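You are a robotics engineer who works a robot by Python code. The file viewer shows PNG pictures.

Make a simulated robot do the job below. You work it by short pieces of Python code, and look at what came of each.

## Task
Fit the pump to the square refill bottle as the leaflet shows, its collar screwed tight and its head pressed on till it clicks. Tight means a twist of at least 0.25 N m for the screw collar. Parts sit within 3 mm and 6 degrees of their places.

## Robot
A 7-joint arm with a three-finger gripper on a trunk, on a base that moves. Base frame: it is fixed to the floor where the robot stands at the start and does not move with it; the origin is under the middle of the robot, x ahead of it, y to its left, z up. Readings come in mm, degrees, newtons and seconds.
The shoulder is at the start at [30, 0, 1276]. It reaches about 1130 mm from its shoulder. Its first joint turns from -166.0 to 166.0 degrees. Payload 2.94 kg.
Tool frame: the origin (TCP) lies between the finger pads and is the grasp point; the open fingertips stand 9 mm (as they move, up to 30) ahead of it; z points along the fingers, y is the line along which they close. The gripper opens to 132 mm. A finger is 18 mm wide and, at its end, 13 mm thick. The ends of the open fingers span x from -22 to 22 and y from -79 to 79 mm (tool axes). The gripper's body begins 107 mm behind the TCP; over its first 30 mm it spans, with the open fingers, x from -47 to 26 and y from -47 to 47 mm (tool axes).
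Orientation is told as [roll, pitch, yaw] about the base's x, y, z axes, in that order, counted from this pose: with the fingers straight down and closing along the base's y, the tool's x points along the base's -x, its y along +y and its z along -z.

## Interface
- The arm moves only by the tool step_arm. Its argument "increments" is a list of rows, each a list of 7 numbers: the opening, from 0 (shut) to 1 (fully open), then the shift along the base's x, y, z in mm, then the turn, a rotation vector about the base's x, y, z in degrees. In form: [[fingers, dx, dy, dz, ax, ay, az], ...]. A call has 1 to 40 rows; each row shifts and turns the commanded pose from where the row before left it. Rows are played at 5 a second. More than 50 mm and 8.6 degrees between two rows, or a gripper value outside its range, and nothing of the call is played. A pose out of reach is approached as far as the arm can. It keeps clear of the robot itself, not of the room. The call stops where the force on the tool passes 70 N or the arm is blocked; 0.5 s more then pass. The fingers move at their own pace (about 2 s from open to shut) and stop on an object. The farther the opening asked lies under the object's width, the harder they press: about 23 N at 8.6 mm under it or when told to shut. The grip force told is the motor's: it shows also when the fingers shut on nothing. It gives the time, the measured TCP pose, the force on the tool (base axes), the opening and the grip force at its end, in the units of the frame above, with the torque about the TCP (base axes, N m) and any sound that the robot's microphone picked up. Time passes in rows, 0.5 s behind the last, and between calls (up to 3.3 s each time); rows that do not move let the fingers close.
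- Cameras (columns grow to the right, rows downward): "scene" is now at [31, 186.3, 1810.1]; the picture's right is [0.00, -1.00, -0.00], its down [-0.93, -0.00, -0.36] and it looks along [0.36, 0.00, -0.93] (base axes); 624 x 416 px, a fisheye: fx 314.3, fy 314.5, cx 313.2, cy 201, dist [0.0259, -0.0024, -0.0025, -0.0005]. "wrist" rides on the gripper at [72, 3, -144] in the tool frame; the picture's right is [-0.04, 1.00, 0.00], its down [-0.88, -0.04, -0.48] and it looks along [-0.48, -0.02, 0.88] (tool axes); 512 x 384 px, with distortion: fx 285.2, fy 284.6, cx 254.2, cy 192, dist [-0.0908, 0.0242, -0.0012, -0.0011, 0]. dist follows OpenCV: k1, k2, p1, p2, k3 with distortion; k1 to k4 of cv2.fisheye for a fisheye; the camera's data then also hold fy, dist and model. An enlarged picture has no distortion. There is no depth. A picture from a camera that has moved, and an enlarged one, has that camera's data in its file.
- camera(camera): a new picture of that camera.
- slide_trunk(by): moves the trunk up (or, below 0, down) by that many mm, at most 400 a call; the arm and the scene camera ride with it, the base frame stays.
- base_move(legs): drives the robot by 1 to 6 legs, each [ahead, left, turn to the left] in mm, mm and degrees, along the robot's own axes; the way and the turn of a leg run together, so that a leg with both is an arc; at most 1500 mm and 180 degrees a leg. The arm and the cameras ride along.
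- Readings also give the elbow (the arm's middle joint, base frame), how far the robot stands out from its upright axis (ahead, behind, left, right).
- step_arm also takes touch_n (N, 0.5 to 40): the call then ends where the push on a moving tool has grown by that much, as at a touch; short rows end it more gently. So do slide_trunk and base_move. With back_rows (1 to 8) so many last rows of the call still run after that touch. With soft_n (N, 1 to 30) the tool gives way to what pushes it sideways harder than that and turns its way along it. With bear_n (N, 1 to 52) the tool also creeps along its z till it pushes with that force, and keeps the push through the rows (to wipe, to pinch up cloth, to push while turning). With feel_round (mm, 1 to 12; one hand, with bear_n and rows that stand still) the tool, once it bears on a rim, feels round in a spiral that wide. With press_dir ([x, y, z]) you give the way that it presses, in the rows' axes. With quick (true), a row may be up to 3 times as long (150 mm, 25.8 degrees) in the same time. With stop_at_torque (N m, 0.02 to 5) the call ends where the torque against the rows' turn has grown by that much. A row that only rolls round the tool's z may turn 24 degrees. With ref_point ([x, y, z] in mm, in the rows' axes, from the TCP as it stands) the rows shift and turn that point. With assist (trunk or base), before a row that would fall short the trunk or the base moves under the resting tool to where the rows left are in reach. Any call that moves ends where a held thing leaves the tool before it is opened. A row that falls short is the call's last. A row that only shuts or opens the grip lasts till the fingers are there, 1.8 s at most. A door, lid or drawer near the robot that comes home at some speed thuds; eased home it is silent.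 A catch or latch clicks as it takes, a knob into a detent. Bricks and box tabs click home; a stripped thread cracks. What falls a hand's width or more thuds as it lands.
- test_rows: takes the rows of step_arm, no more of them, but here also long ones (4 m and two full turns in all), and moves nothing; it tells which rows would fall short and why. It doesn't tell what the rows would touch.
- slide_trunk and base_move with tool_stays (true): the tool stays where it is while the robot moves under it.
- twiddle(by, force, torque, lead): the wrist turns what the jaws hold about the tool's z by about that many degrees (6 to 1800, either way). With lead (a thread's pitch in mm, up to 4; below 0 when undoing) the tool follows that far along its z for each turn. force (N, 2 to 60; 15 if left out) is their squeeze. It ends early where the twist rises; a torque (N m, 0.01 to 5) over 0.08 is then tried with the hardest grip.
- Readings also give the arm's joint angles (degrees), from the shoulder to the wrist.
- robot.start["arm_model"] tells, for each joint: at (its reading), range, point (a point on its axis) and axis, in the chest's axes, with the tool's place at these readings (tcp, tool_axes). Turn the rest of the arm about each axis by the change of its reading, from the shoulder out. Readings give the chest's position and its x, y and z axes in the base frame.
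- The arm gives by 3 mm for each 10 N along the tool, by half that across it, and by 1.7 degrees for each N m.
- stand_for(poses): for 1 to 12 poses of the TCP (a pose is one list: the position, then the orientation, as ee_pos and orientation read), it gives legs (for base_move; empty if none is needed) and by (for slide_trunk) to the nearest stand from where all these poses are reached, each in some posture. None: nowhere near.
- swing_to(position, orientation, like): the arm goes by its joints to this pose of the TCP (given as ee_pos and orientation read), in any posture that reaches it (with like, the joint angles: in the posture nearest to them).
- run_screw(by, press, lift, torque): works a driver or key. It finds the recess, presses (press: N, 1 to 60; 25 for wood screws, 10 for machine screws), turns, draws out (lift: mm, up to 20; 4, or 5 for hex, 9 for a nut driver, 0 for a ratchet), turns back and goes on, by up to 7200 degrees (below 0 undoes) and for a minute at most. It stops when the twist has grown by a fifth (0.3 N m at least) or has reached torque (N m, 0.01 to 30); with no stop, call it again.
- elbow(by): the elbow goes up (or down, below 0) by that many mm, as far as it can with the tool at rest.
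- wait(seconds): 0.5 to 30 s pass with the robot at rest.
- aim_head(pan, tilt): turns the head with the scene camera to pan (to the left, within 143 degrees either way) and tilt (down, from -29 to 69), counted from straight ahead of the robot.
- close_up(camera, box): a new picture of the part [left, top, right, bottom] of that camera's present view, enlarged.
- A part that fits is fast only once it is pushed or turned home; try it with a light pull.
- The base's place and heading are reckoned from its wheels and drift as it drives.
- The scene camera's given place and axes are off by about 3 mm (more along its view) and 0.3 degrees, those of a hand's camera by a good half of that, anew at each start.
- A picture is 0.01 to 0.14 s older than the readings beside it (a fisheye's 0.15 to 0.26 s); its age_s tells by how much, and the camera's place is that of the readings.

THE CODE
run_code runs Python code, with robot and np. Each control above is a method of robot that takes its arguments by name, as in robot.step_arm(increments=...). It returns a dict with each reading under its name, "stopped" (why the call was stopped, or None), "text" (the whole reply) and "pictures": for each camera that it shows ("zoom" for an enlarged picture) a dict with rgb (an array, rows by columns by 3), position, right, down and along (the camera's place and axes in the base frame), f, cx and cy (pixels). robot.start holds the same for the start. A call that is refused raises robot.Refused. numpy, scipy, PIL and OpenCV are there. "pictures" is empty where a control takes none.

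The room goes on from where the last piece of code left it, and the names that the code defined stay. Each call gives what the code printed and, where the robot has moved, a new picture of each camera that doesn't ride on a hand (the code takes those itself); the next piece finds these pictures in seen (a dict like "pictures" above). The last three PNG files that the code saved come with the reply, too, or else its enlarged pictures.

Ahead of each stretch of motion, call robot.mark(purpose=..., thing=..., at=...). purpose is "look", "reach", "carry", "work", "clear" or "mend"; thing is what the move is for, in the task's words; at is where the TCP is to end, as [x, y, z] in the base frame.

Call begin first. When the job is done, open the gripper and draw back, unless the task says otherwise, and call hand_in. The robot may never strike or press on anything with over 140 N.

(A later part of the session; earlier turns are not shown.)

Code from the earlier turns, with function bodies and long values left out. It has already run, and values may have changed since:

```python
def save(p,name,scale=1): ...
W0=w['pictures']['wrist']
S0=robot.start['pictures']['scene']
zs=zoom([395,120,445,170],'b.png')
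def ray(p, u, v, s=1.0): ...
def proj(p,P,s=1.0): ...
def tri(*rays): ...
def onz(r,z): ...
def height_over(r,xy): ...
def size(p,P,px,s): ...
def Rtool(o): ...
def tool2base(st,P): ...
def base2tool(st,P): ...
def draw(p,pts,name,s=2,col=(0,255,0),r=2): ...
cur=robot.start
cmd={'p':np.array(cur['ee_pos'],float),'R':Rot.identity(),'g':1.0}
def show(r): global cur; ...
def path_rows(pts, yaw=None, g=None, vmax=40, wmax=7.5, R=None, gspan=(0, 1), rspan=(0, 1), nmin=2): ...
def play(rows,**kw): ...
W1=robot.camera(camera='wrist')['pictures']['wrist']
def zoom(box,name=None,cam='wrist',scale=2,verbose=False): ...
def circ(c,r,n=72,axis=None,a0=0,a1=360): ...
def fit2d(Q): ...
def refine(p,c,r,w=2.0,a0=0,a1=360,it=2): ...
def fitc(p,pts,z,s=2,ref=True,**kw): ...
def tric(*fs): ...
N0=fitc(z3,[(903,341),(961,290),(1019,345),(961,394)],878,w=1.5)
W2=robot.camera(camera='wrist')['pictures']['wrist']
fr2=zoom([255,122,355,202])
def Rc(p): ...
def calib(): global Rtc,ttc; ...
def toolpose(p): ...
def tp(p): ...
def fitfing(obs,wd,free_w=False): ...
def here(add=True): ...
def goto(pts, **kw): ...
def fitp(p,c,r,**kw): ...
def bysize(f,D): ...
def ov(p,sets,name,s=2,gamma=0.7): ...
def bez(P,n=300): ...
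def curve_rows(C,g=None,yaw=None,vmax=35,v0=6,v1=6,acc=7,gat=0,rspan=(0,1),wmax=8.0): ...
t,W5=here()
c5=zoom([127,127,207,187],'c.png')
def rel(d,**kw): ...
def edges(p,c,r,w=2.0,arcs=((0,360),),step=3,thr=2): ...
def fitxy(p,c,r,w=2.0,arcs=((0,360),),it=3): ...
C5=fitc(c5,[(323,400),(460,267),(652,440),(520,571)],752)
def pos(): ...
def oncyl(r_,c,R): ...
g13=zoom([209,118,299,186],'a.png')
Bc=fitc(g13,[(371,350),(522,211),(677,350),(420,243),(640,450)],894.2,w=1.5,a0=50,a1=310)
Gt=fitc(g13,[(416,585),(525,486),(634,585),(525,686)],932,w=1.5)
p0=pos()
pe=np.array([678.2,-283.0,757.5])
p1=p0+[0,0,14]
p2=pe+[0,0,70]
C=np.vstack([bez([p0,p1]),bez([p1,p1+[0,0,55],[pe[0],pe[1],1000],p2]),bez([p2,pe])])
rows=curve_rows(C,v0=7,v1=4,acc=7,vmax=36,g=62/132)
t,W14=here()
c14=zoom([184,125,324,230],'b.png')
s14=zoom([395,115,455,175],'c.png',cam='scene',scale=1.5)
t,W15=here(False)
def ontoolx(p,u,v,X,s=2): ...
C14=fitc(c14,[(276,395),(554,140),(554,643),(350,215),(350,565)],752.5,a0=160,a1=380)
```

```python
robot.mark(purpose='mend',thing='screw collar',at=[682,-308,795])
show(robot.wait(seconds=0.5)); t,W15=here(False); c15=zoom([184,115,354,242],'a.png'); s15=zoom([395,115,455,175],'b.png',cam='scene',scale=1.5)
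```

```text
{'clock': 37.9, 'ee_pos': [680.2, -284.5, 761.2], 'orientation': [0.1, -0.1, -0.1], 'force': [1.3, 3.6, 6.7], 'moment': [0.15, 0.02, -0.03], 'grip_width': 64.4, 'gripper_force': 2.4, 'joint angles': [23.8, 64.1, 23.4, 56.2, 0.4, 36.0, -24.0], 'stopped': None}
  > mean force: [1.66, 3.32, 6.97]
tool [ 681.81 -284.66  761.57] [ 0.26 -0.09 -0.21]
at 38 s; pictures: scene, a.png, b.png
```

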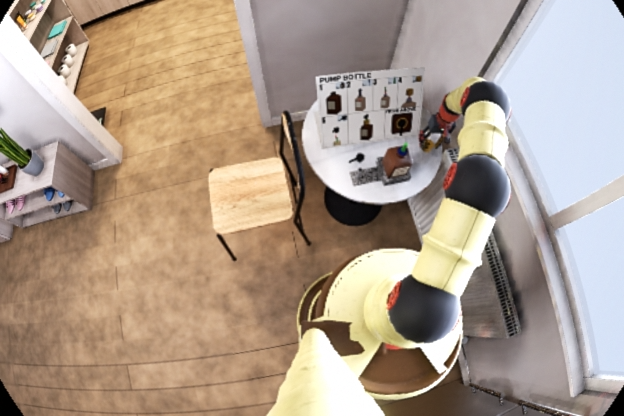

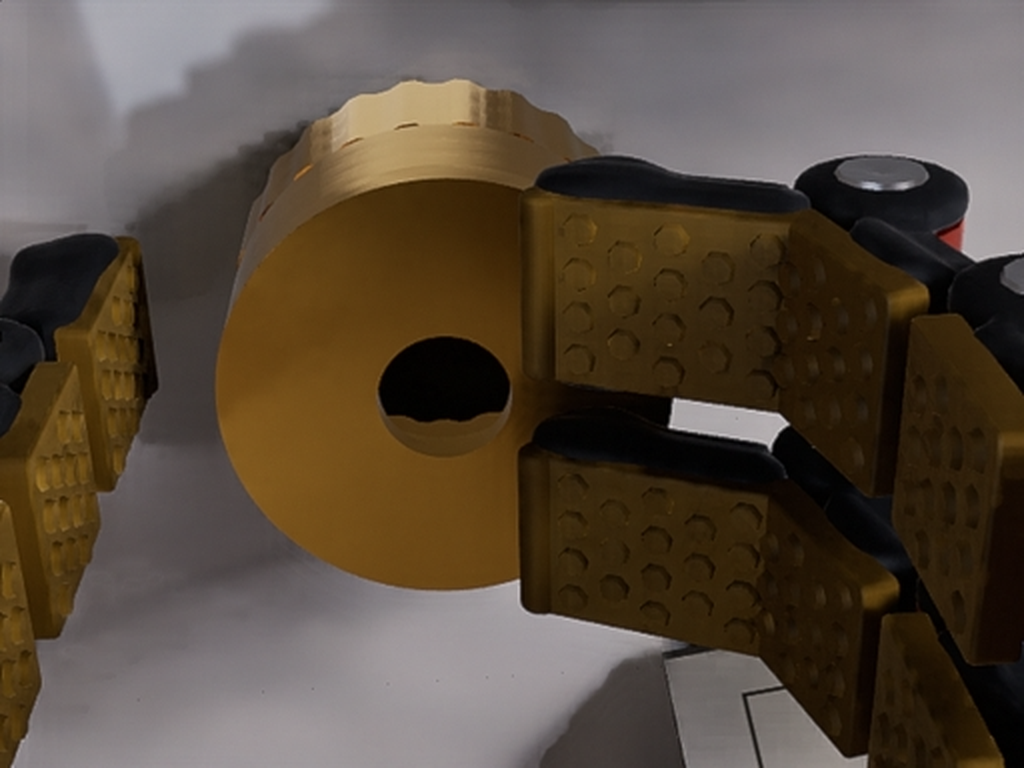

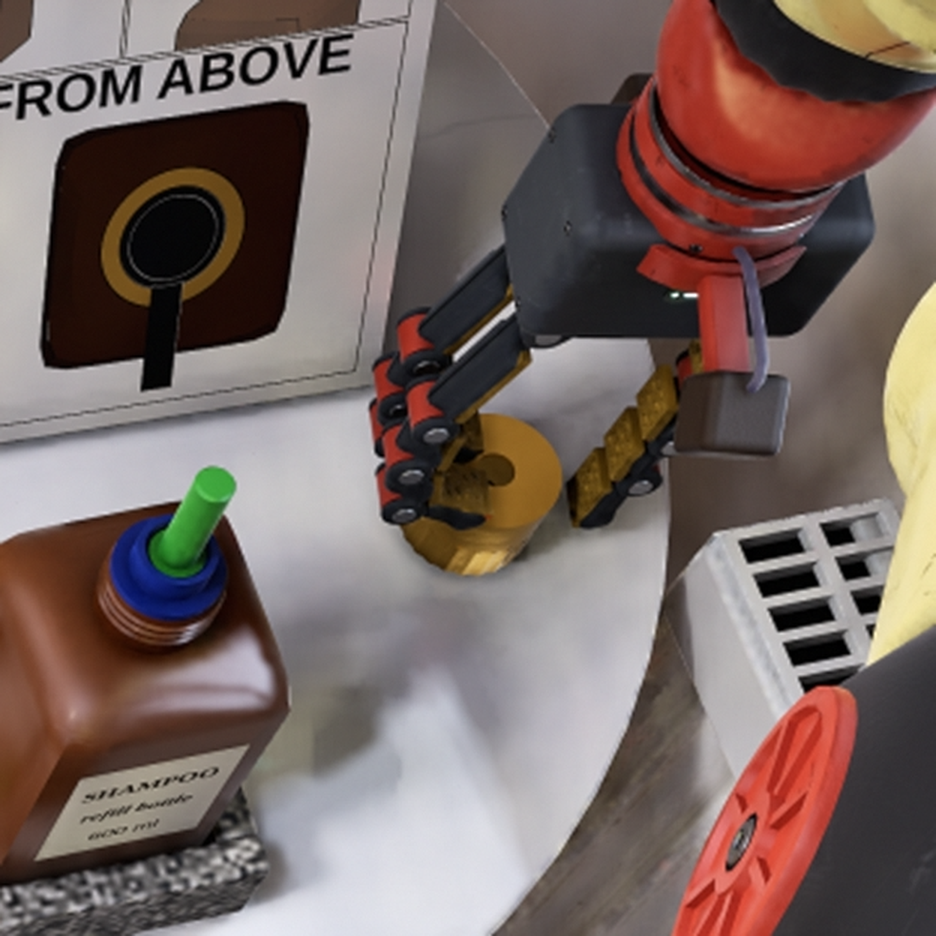

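```python
g=62/132;g2_=72/132
rows=[[g,0.5,dy,dz,0,0,0] for dy,dz in [(-1,2.5),(-2,3),(-3,3),(-3.5,3),(-4,2.5),(-4,2),(-4,2),(-2,3),(0,5)]]
rows+=[[g2_,0.5,dy,dz,0,0,0] for dy,dz in [(3,5),(7,4),(8,2),(5,0)]]
r=play(rows); t,W16=here(False); c16=zoom([164,95,344,230],'a.png'); s16=zoom([395,115,455,175],'b.png',cam='scene',scale=1.5)
```

```text
{'clock': 41.7, 'ee_pos': [684.4, -282.2, 794.7], 'orientation': [0.1, 0.2, -0.1], 'force': [0.1, 0.6, 0.5], 'moment': [0.01, 0.02, 0.02], 'grip_width': 71.9, 'gripper_force': 0.0, 'joint angles': [23.5, 60.5, 23.2, 58.2, 0.3, 37.9, -23.7], 'stopped': None}
  > joints allow a turn about the tool's z of: [190.0, -140.0]
cmd [ 684.92 -282.7   794.15] [0. 0. 0.]
tool [ 685.86 -282.68  795.93] [ 0.39  0.25 -0.16]
at 42 s; pictures: scene, a.png, b.png
```

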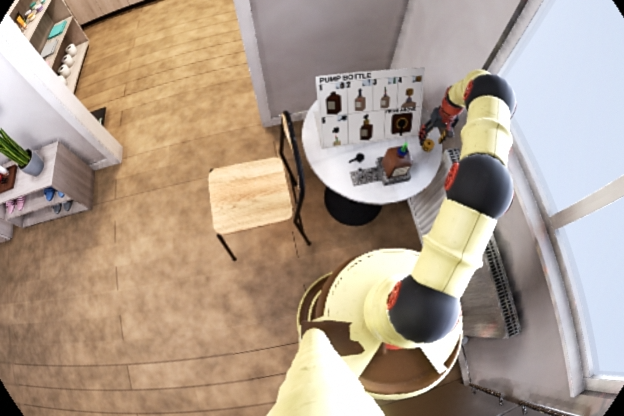

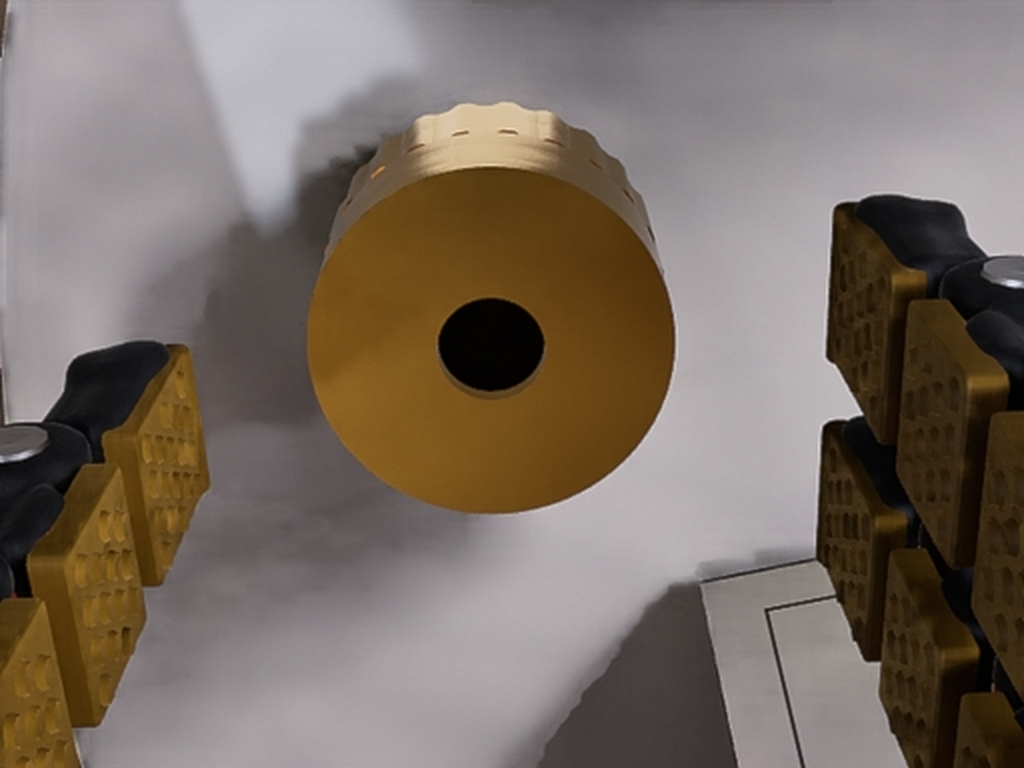

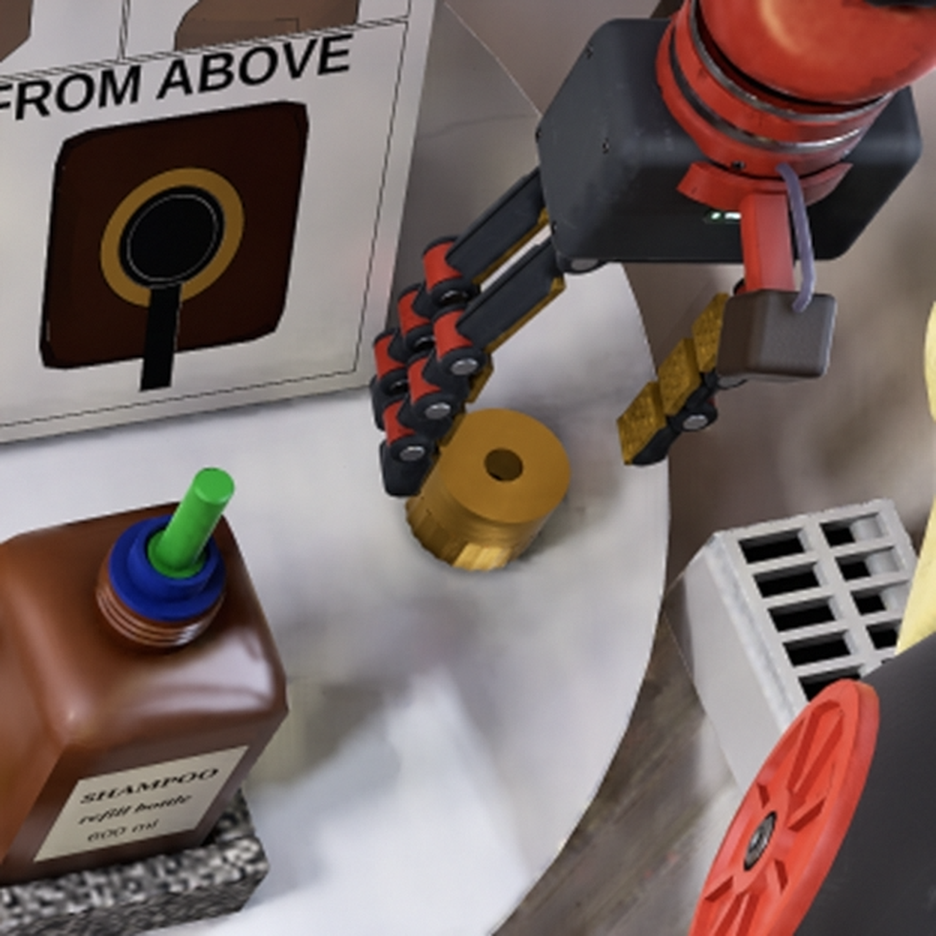

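```python
C16=fitc(c16,[(307,345),(490,167),(675,340),(492,513)],752.5); X=bysize(C16,46.1); print(X,X-t)
print('rib top',height_over(ray(c16,508,132,2),X[:2]-[23.1,0]),'bottom',height_over(ray(c16,502,102,2),X[:2]-[23.7,0]))
for uv in [(586,251),(624,280),(655,313)]: print('rib top',oncyl(ray(c5,*uv,2),C5['c'],23.3))
for uv in [(621,217),(657,244),(682,276)]: print('bottom',oncyl(ray(c5,*uv,2),C5['c'],23.7))
```

```text
c [ 685.86 -284.9   752.5 ] D 45.94 err 0.042 119
[ 686.11 -284.92  751.84] [  0.26  -2.24 -44.09]
rib top [ 663.13 -281.67  735.41] bottom [ 662.54 -282.42  720.86]
rib top [ 661.03 -269.79  735.37]
rib top [ 665.49 -265.01  735.67]
rib top [ 671.01 -261.7   734.68]
bottom [ 661.33 -268.71  719.59]
bottom [ 665.83 -264.25  719.14]
bottom [ 670.87 -261.33  719.29]
at 42 s; pictures: none, as the robot has not moved
```

```python
robot.mark(purpose='reach',thing='screw collar',at=[685.3,-284.9,756])
r=rel([[0.3,-2.4,-12],[0.3,-2.4,-39]],v0=4,v1=3,acc=3,vmax=8,g=60/132,gat=0.6)
t,W17=here(False); c17=zoom([174,125,334,245],'a.png')
C17=fitp(c17,[t[0],t[1],t[2]-5],23.05,w=6,it=3); X=bysize(C17,46.1); print(X,X-t)
```

```text
{'clock': 43.3, 'ee_pos': [684.9, -285.7, 755.0], 'orientation': [0.0, 0.0, -0.1], 'force': [-0.2, 0.2, -0.9], 'moment': [0.0, -0.01, 0.02], 'grip_width': 60.0, 'gripper_force': 0.1, 'joint angles': [23.6, 65.2, 23.0, 55.0, 0.0, 36.4, -23.6], 'stopped': None}
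  > joints allow a turn about the tool's z of: [190.0, -140.0]
cmd [ 685.22 -285.1   755.15] [0. 0. 0.]
tool [ 684.69 -285.34  755.49] [ 0.06  0.2  -0.19]
  c [ 685.84 -284.74  750.49] D 46.43 err 0.039 119
[ 685.32 -284.72  751.55] [ 0.63  0.62 -3.94]
at 43 s; pictures: scene, a.png
```

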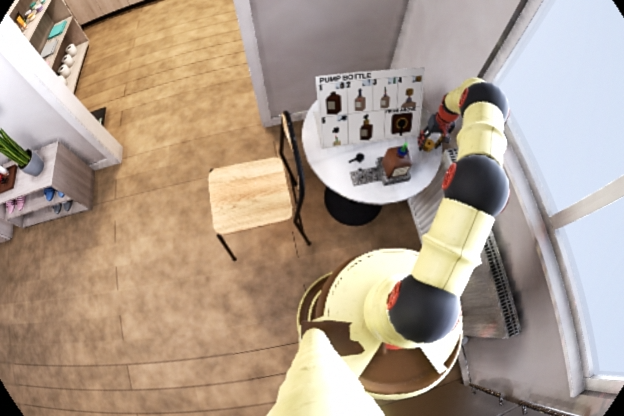

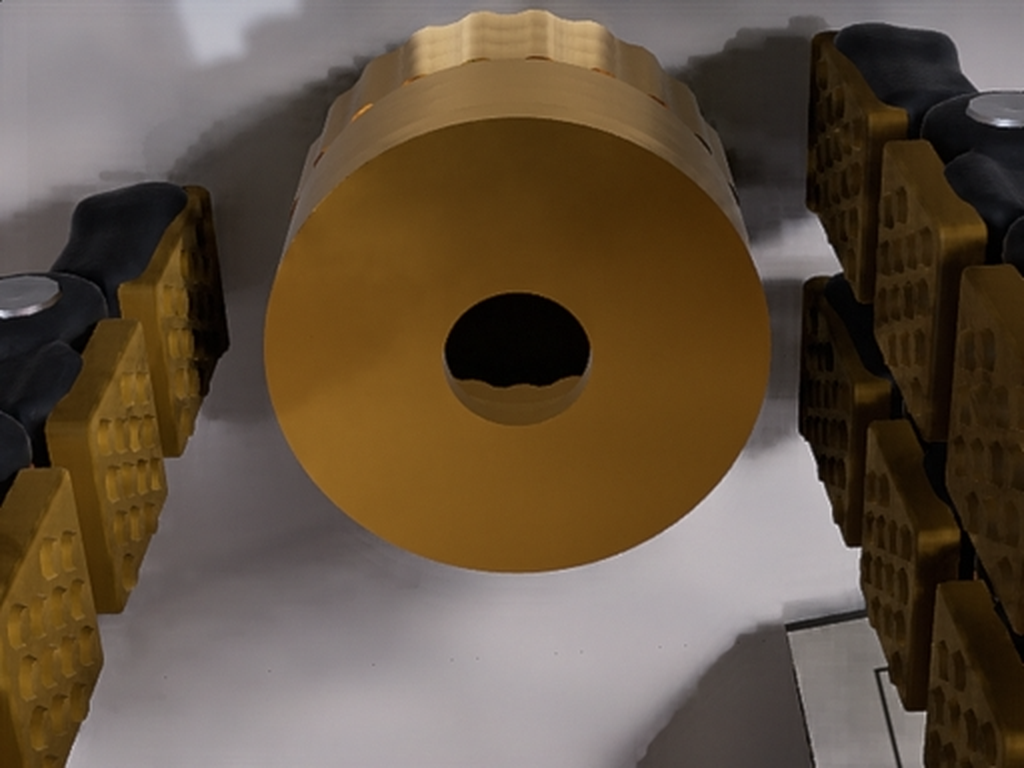

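```python
g=37/132
r=play([[54/132,0.5,0.4,0,0,0,0],[g,0,0,0,0,0,0],[g,0,0,0,0,0,0]])
t,W18=here(False); c18=zoom([174,125,334,245],'a.png')
C18=fitp(c18,[t[0],t[1],t[2]-4],23.05,w=6,it=3); X=bysize(C18,46.1); print(X,(X-t)@toolpose(W18)[1])
Ch=fitp(c18,X,6.7,w=2); 
```

```text
{'clock': 44.9, 'ee_pos': [687.5, -286.6, 754.8], 'orientation': [0.0, 0.3, -0.1], 'force': [-0.3, 0.4, -0.4], 'moment': [-0.03, -0.02, -0.03], 'grip_width': 45.3, 'gripper_force': 19.9, 'joint angles': [23.6, 65.6, 22.7, 54.6, 0.1, 37.0, -23.6], 'stopped': None}
  > mean force: [-0.01, -0.53, 0.29]
  > joints allow a turn about the tool's z of: [190.0, -140.0]
cmd [ 685.72 -284.7   755.15] [0. 0. 0.]
tool [ 686.97 -286.07  755.79] [ 0.15  0.37 -0.25]
  c [ 686.42 -285.67  751.79] D 46.08 err 0.038 119
[ 686.45 -285.67  751.72] [0.49 0.39 4.08]
  c [ 686.48 -285.65  751.72] D 13.52 err 0.034 112
at 45 s; pictures: scene, a.png
```

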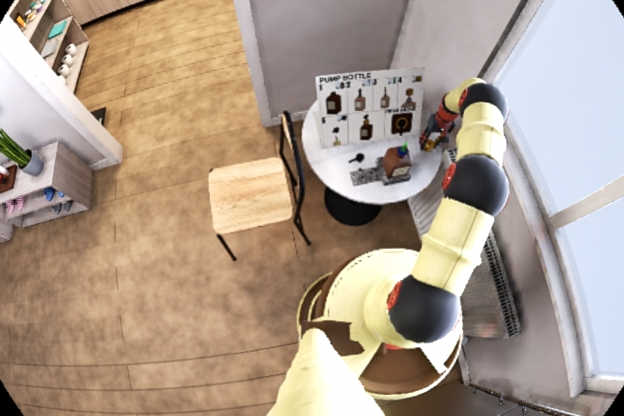

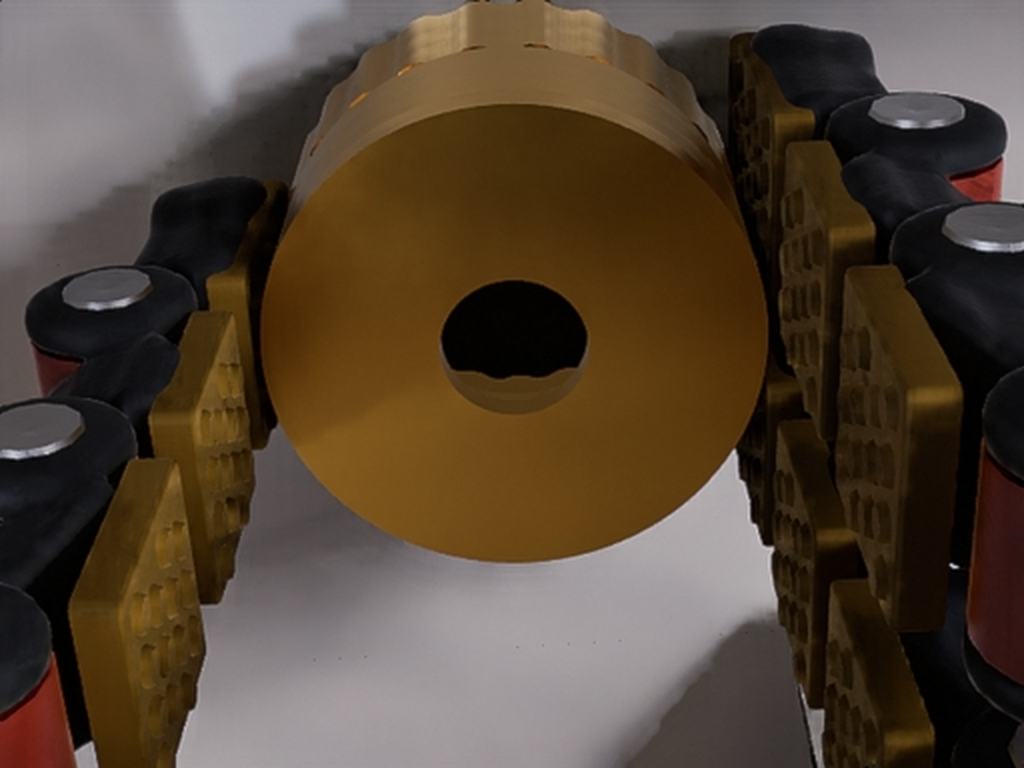

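```python
COL=np.array([0.49,0.39,4.08])
p0=pos(); pe=np.array([569.2,-120.3,985.0]); p1=p0+[0,0,60]
C=np.vstack([bez([p0,p1]),bez([p1,[p0[0],p0[1],1010],[585,-142,1035],pe])])
print([ (c_.round(0)) for c_ in C[300::30]])
rows=curve_rows(C,v0=5,v1=4,acc=4,vmax=24,yaw=140,rspan=(0.1,0.97),wmax=8.3); print(len(rows),robot.test_rows(increments=rows)['text'])
robot.mark(purpose='carry',thing='screw collar',at=[569.2,-120.3,908])
r=play(rows); t,W19=here(False); save(W19,'a.png',2); c19=zoom([174,95,354,230],'b.png'); s19=zoom([380,112,440,172],'c.png',cam='scene',scale=1.5)
```

```text
[array([ 687., -286.,  815.]), array([ 684., -282.,  869.]), array([ 676., -271.,  913.]), array([ 665., -254.,  948.]), array([ 650., -234.,  974.]), array([ 634., -211.,  992.]), array([ 617., -188., 1003.]), array([ 601., -165., 1007.]), array([ 587., -145., 1005.]), array([ 576., -130.,  997.])]
24 every row is in reach
{'clock': 50.6, 'ee_pos': [567.5, -121.0, 985.5], 'orientation': [0.1, -0.1, 139.8], 'force': [0.8, 0.1, 0.2], 'moment': [-0.03, 0.01, 0.02], 'grip_width': 45.3, 'gripper_force': 20.2, 'joint angles': [12.7, 21.6, 32.3, 93.2, 0.0, 32.8, -152.6], 'stopped': None}
  > joints allow a turn about the tool's z of: [320.0, -20.0]
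cmd [ 567.69 -118.67  984.85] [  0.   0. 140.]
tool [ 570.52 -120.42  986.06] [  0.18   0.07 139.76]
at 51 s; pictures: scene, a.png, b.png, c.png
```

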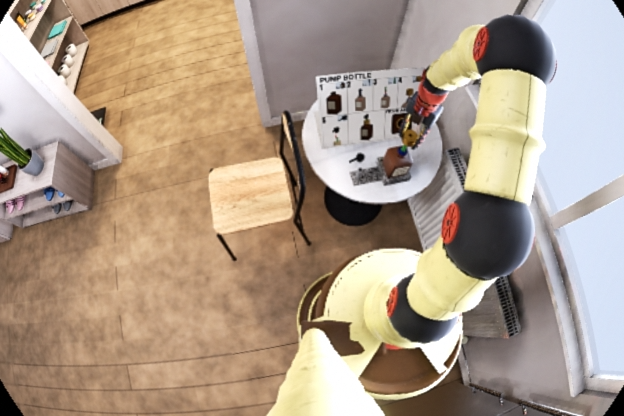

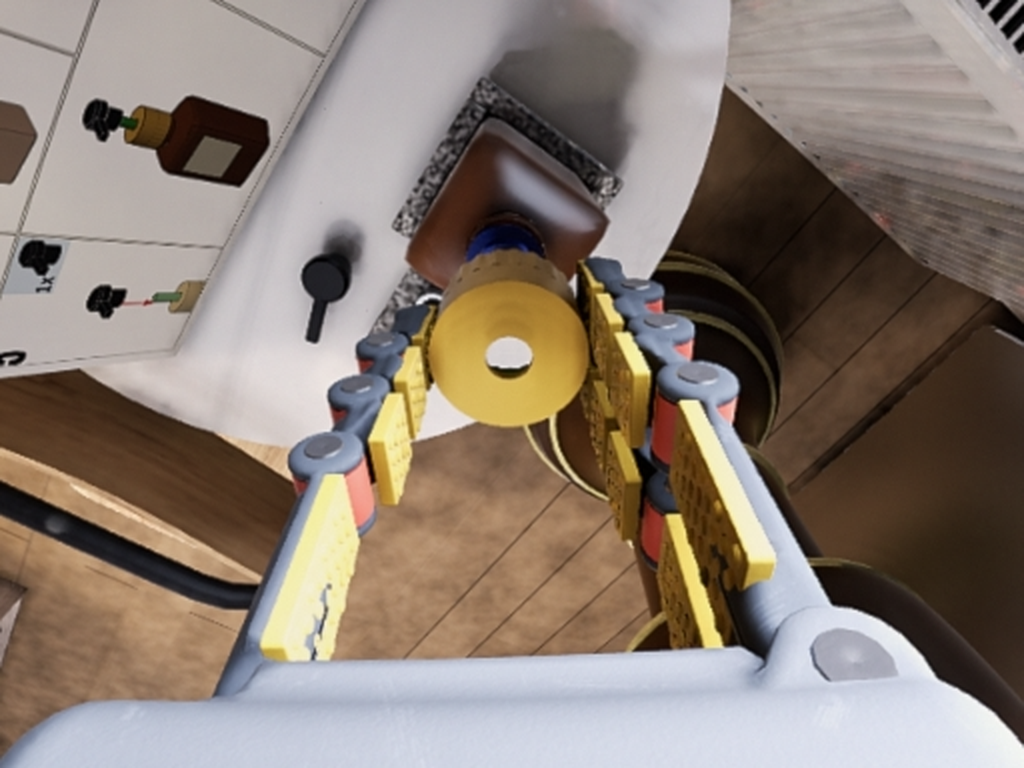

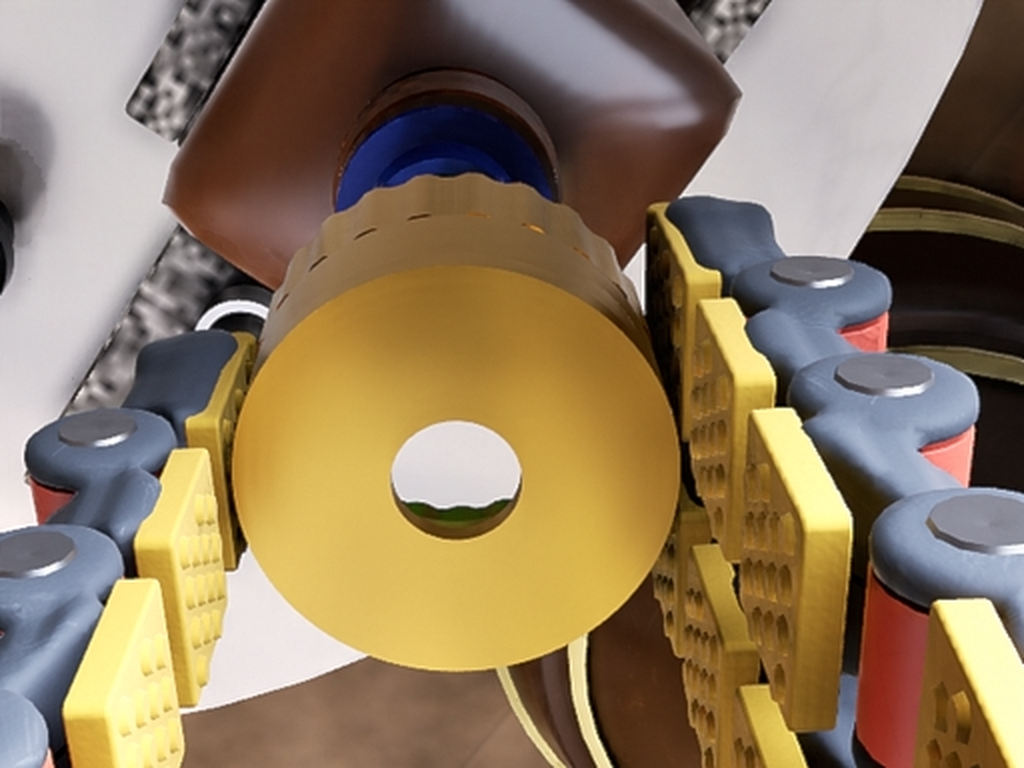

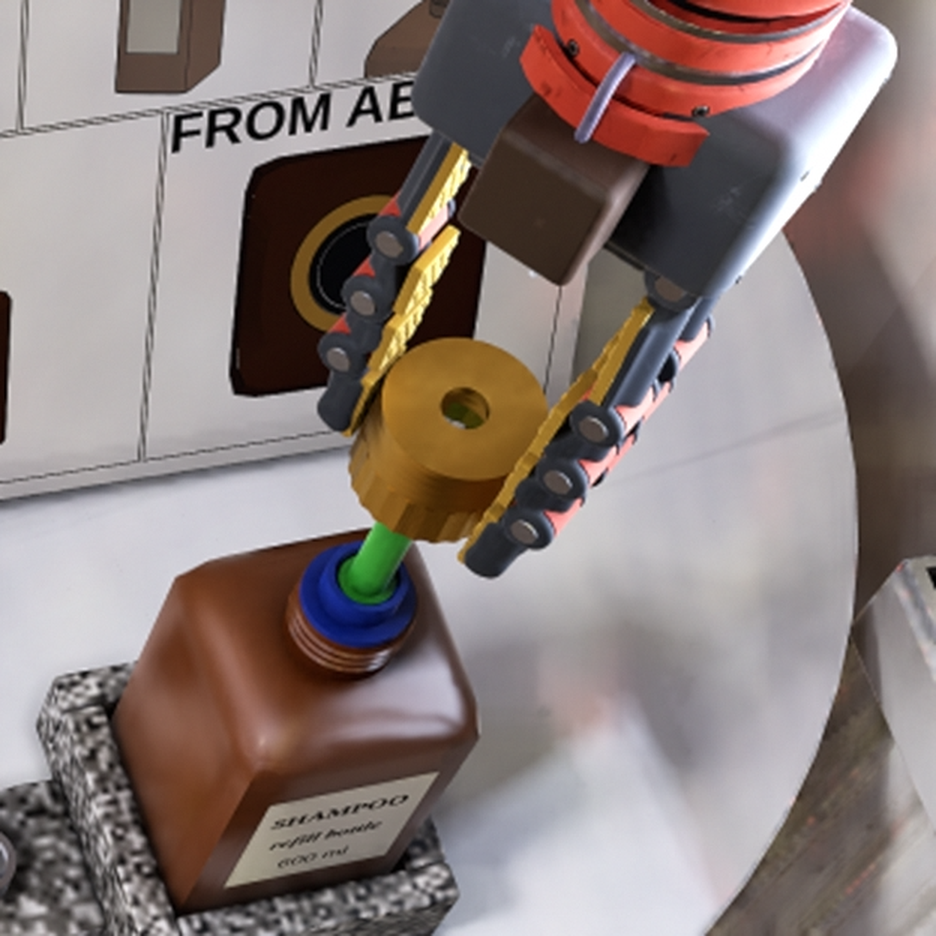

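```python
t,W19=here(False); R_=toolpose(W19)[1]; n19=zoom([213,90,293,150],'a.png'); h19=zoom([122,118,202,178],'b.png'); bo19=zoom([180,30,330,145],'c.png'); c19=zoom([174,125,334,245])
X=bysize(fitp(c19,t+R_@COL,23.05,w=3),46.1); print('collar in tool',(X-t)@R_)
F=fitxy(n19,[569.3,-120.3,884.3],17.11,arcs=((-115,35),),w=5,it=2);F=fitxy(n19,F,17.11,arcs=((-115,35),),w=1.5)
ov(n19,[circ(F,17.11),circ(F+[0,0,9.9],12.16),circ(F-[0,0,2.9],17.72)],'a.png',gamma=0.6)
print(F-X)
```

```text
tool [ 570.52 -120.42  986.06] [  0.18   0.07 139.76]
  c [ 570.63 -121.06  981.98] D 46.18 err 0.028 119
collar in tool [0.62 0.41 3.82]
  c [ 570.56 -119.6   884.3 ] err 0.180 36
  c [ 570.71 -119.43  884.3 ] err 0.099 25
[ -0.01   1.72 -97.94]
at 51 s; pictures: b.png, c.png, a.png
```

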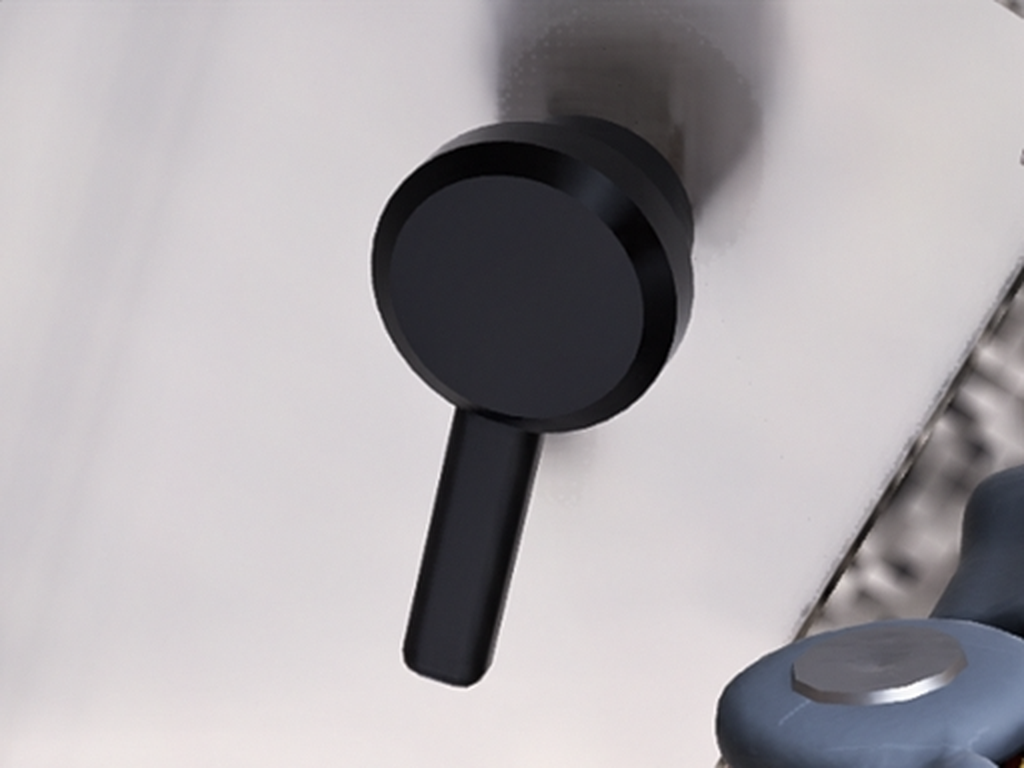

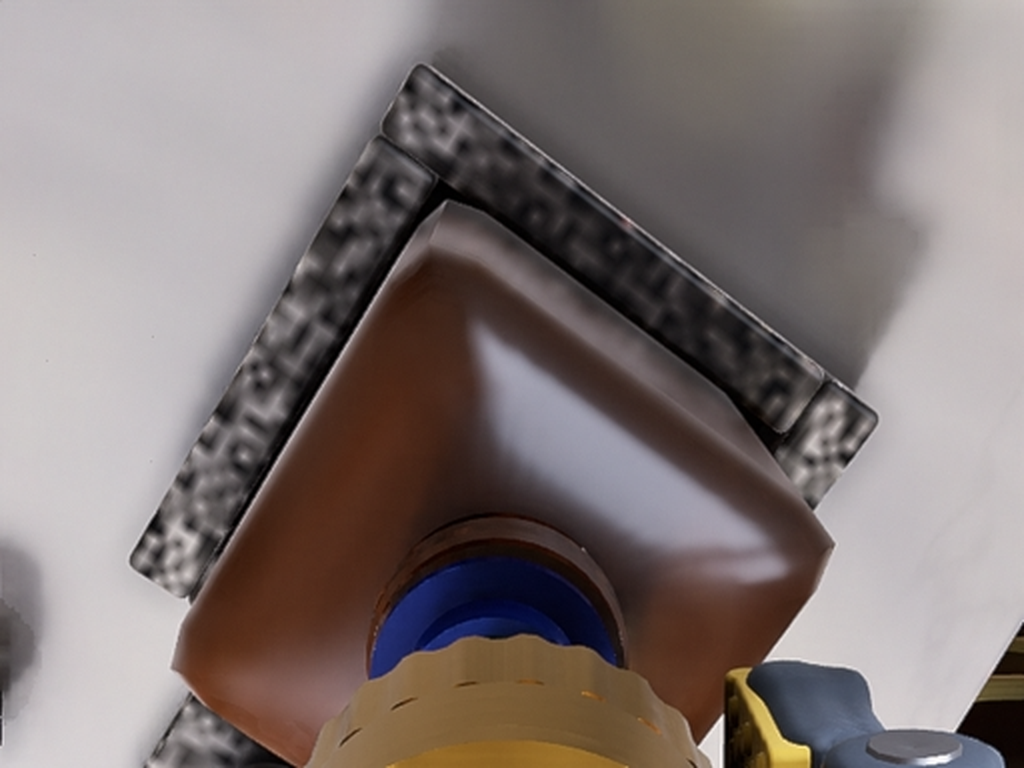

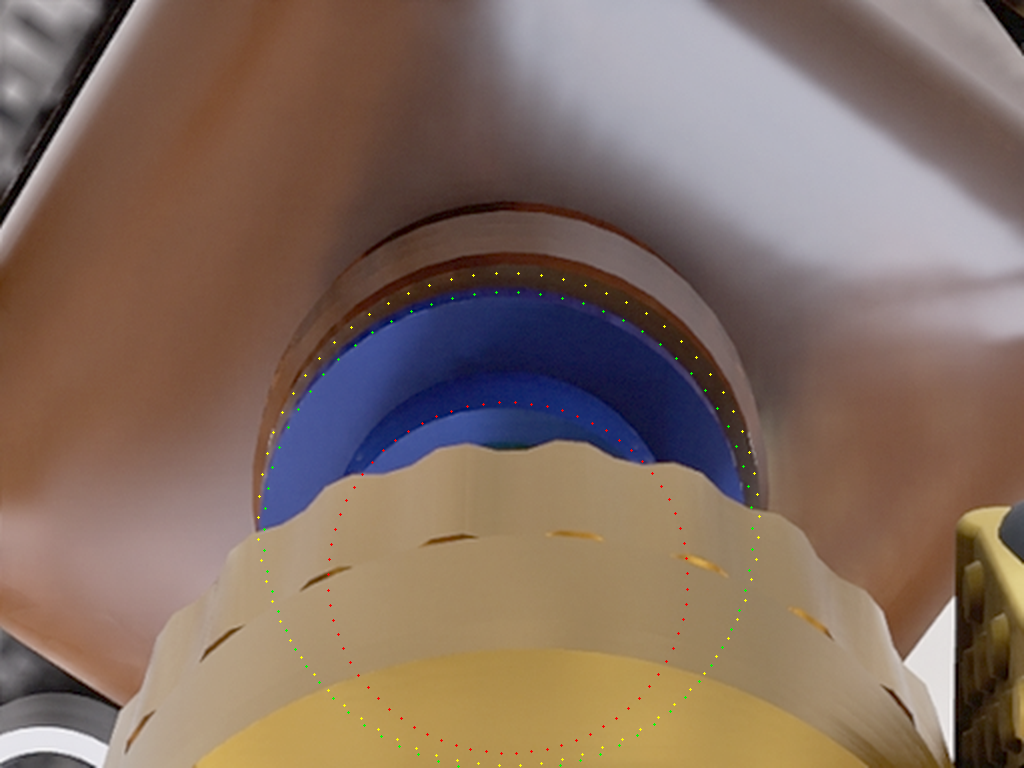

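```python
r=rel([[-0.3,1.7,-12],[-0.3,1.7,-41.5]],v0=4,v1=3,acc=3,vmax=9)
t,W20=here(False); R_=toolpose(W20)[1]; c20=zoom([214,150,294,210],'a.png'); s20=zoom([380,118,440,178],'b.png',cam='scene',scale=1.5); n20=zoom([200,100,310,183],'c.png')
```

```text
{'clock': 52.4, 'ee_pos': [567.1, -117.7, 943.1], 'orientation': [0.1, -0.1, 139.8], 'force': [0.6, 0.1, -1.3], 'moment': [0.0, 0.01, -0.01], 'grip_width': 45.3, 'gripper_force': 20.2, 'joint angles': [12.5, 25.1, 34.2, 91.9, 0.0, 28.6, -152.3], 'stopped': None}
  > joints allow a turn about the tool's z of: [320.0, -20.0]
cmd [ 567.39 -116.97  943.35] [  0.   0. 140.]
tool [ 566.66 -118.09  942.56] [  0.24   0.08 139.72]
at 52 s; pictures: scene, a.png, b.png, c.png
```

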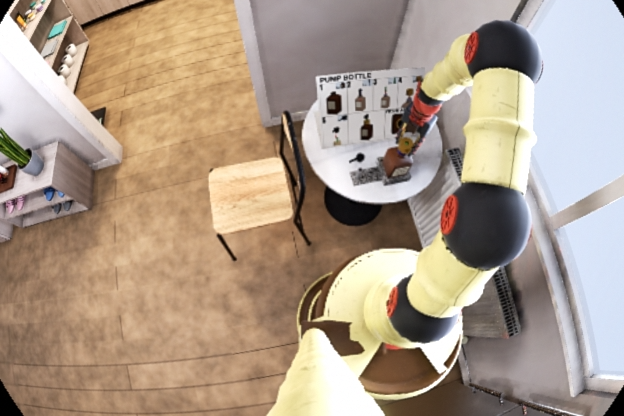

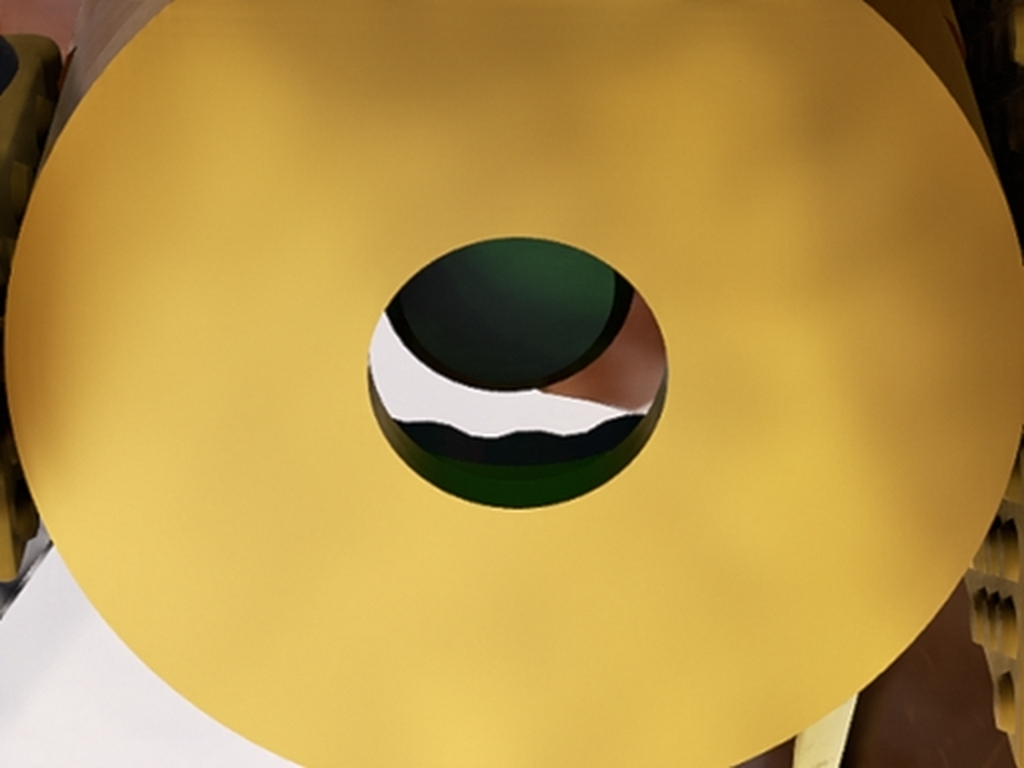

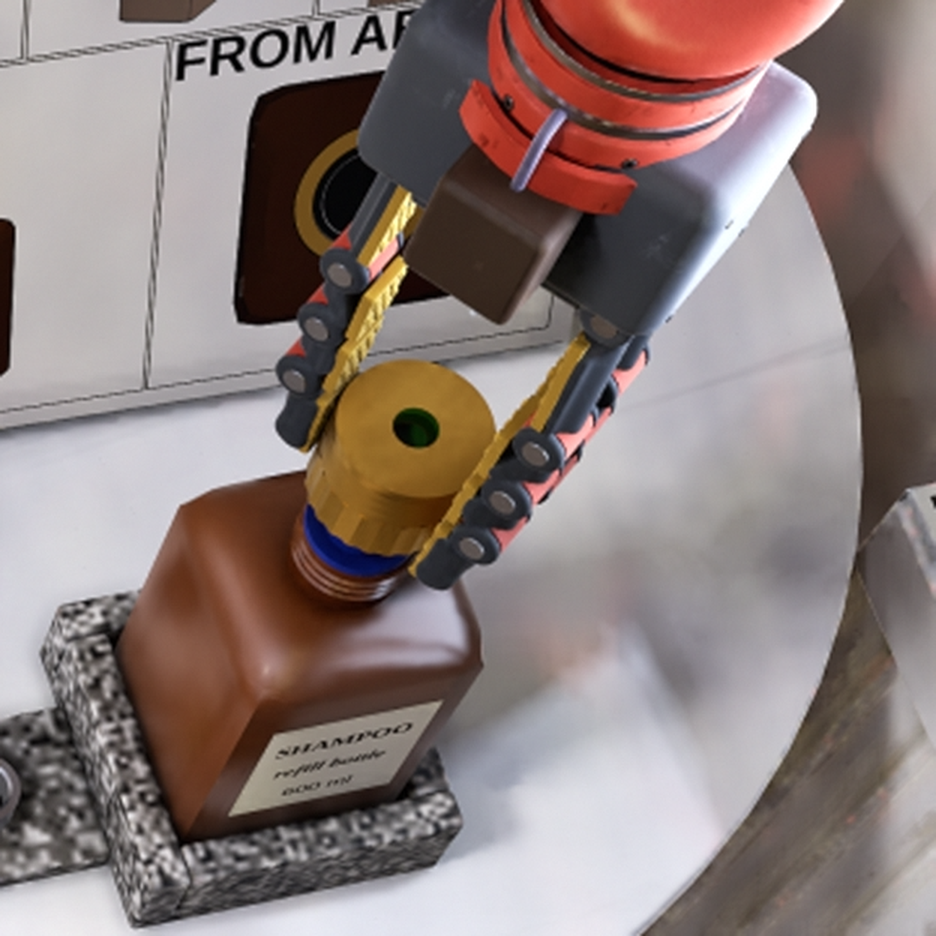

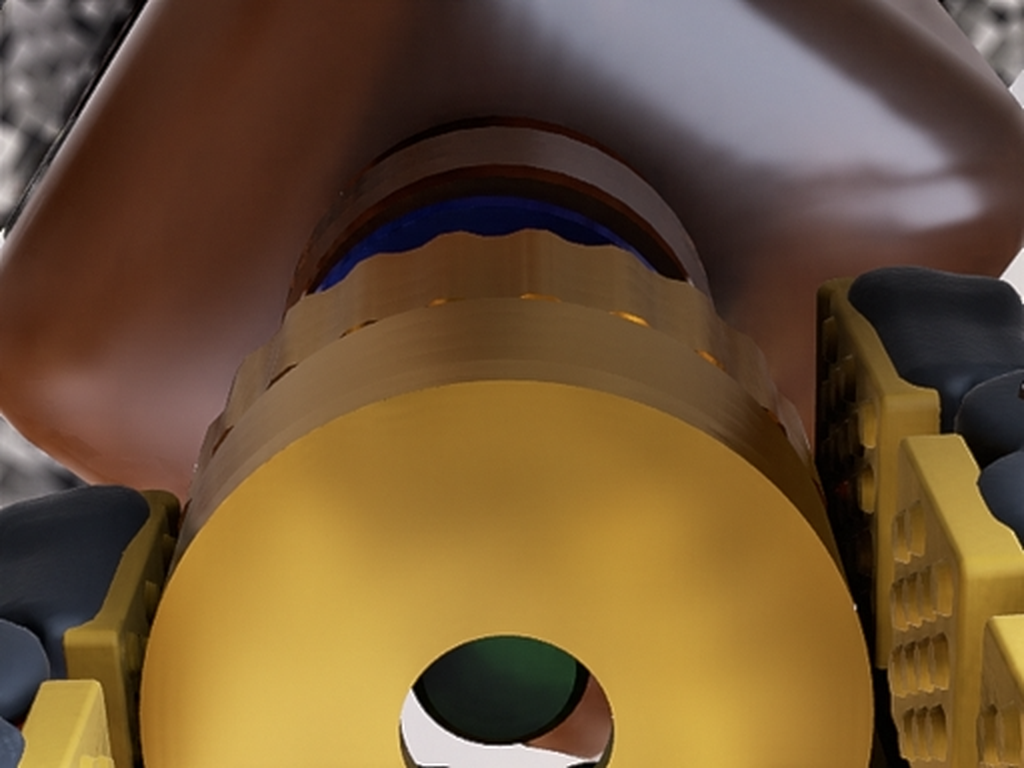

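```python
COL=np.array([0.55,0.4,3.95]); X=t+R_@COL
Hh=fitp(c20,X,6.75,w=2)
for z in (932,933.7,935):
    St=fitc(c20,[(400,300),(430,355),(510,386),(590,352),(615,290)],z,ref=False); print(St['c']-Hh['c'])
    St=fitc(c20,[(386,312),(430,368),(510,391),(600,354),(634,290)],z-1,a0=60,a1=210,w=1.5); print(St['c']-Hh['c'])
Nn=fitc(n20,[(306,293),(380,213),(500,177),(620,209),(688,278)],881.4,ref=False); Nn=fitxy(n20,Nn['c'],17.72,arcs=((-100,20),),w=1.5);print('neck',Nn-X)
Fn=fitc(n20,[(317,290),(400,219),(500,195),(600,220),(662,272)],881.4,ref=False); Fn=fitxy(n20,Fn['c'],17.11,arcs=((-95,15),),w=1.5);print('flange',Fn-X)
ov(n20,[circ(Nn,17.72),circ(Fn,17.11)],'a.png',gamma=0.5)
Hs=fitc(s20,[(335,427),(415,360),(495,431),(415,498)],X[2],s=1.5,w=1.5); print('scene collar - scene neck',Hs['c']-onz(N0['ray'],881.4))
Gs=fitc(s16,[(190,488),(212,468),(233,488),(212,507)],933.7,s=1.5,w=1.0); print('scene stem-collar',Gs['c']-Hs['c'])
```

```text
c [ 566.77 -118.78  938.61] D 13.55 err 0.014 116
  c [ 567.98 -119.31  932.  ] D 10.03 err 0.025 5
[ 1.21 -0.53 -6.61]
  c [ 568.12 -119.39  931.  ] D 11.94 err 0.013 116
[ 1.36 -0.61 -7.61]
  c [ 568.55 -119.83  933.7 ] D 9.92 err 0.025 5
[ 1.78 -1.05 -4.91]
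  c [ 568.69 -119.91  932.7 ] D 11.81 err 0.013 116
[ 1.92 -1.13 -5.91]
  c [ 568.98 -120.23  935.  ] D 9.83 err 0.025 5
[ 2.22 -1.45 -3.61]
  c [ 569.12 -120.31  934.  ] D 11.71 err 0.013 116
[ 2.35 -1.53 -4.61]
  c [ 569.11 -120.62  881.4 ] D 35.74 err 0.032 5
  c [ 569.32 -120.66  881.4 ] err 0.028 36
neck [  2.5   -1.89 -57.21]
  c [ 568.69 -119.68  881.4 ] D 34.75 err 0.035 5
  c [ 569.07 -119.6   881.4 ] err 0.030 35
flange [  2.25  -0.83 -57.21]
  c [ 575.74 -119.81  938.61] D 45.97 err 0.079 100
scene collar - scene neck [-0.59  0.37 57.21]
  c [ 574.61 -118.9   933.7 ] D 12.21 err 0.083 69
scene stem-collar [-1.13  0.91 -4.91]
at 52 s; pictures: a.png
```

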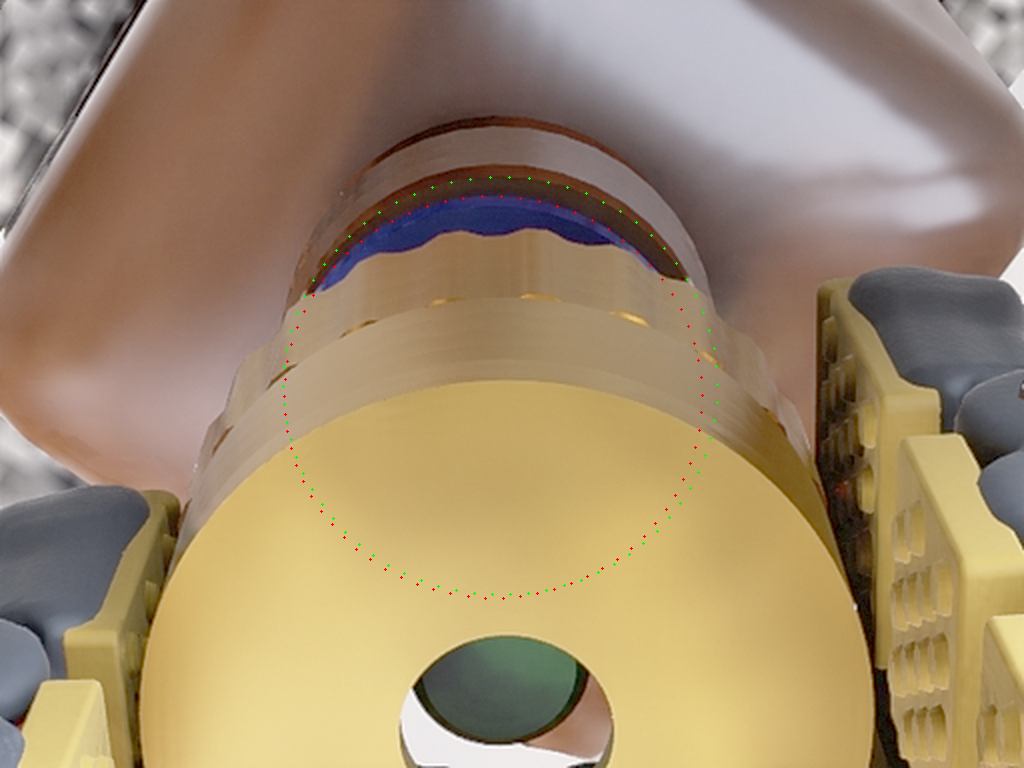

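```python
g=cmd['g']
rows=[[g,0.9,-0.3,-1,0,0,0],[g,0.4,-0.2,-2,0,0,0],[g,0,0,-2.5,0,0,0],[g,0,0,-3,0,0,0],[g,0.2,-0.3,-4,0,0,0],[g,0.2,-0.3,-4,0,0,0],[g,0.1,-0.3,-4,0,0,0]]+[[g,0,0,-3,0,0,0]]*2+[[g,0,0,-2,0,0,0]]*9
r=play(rows,touch_n=4)
t,W21=here(False); R_=toolpose(W21)[1]; c21=zoom([164,110,344,245],'a.png'); s21=zoom([375,122,435,182],'b.png',cam='scene',scale=1.5)
```

```text
{'clock': 55.1, 'ee_pos': [568.0, -119.0, 915.6], 'orientation': [0.0, 0.0, 139.8], 'force': [-0.1, 0.8, -0.6], 'moment': [0.03, -0.04, 0.03], 'grip_width': 45.3, 'gripper_force': 20.1, 'joint angles': [12.6, 27.9, 35.1, 90.2, 0.1, 26.5, -152.6], 'stopped': "stopped in row 11: the force on the tool changed by as much as was asked; the commanded pose now lies on the row's line, as far along as the tool got"}
  > joints allow a turn about the tool's z of: [320.0, -20.0]
  > stopped in row 11: the force on the tool changed by as much as was asked; the commanded pose now lies on the row's line, as far along as the tool got
cmd [ 568.  -119.   915.6] [  0.   0. 140.]
tool [ 569.43 -119.65  915.54] [  0.12   0.09 139.79]
at 55 s; pictures: scene, a.png, b.png
```

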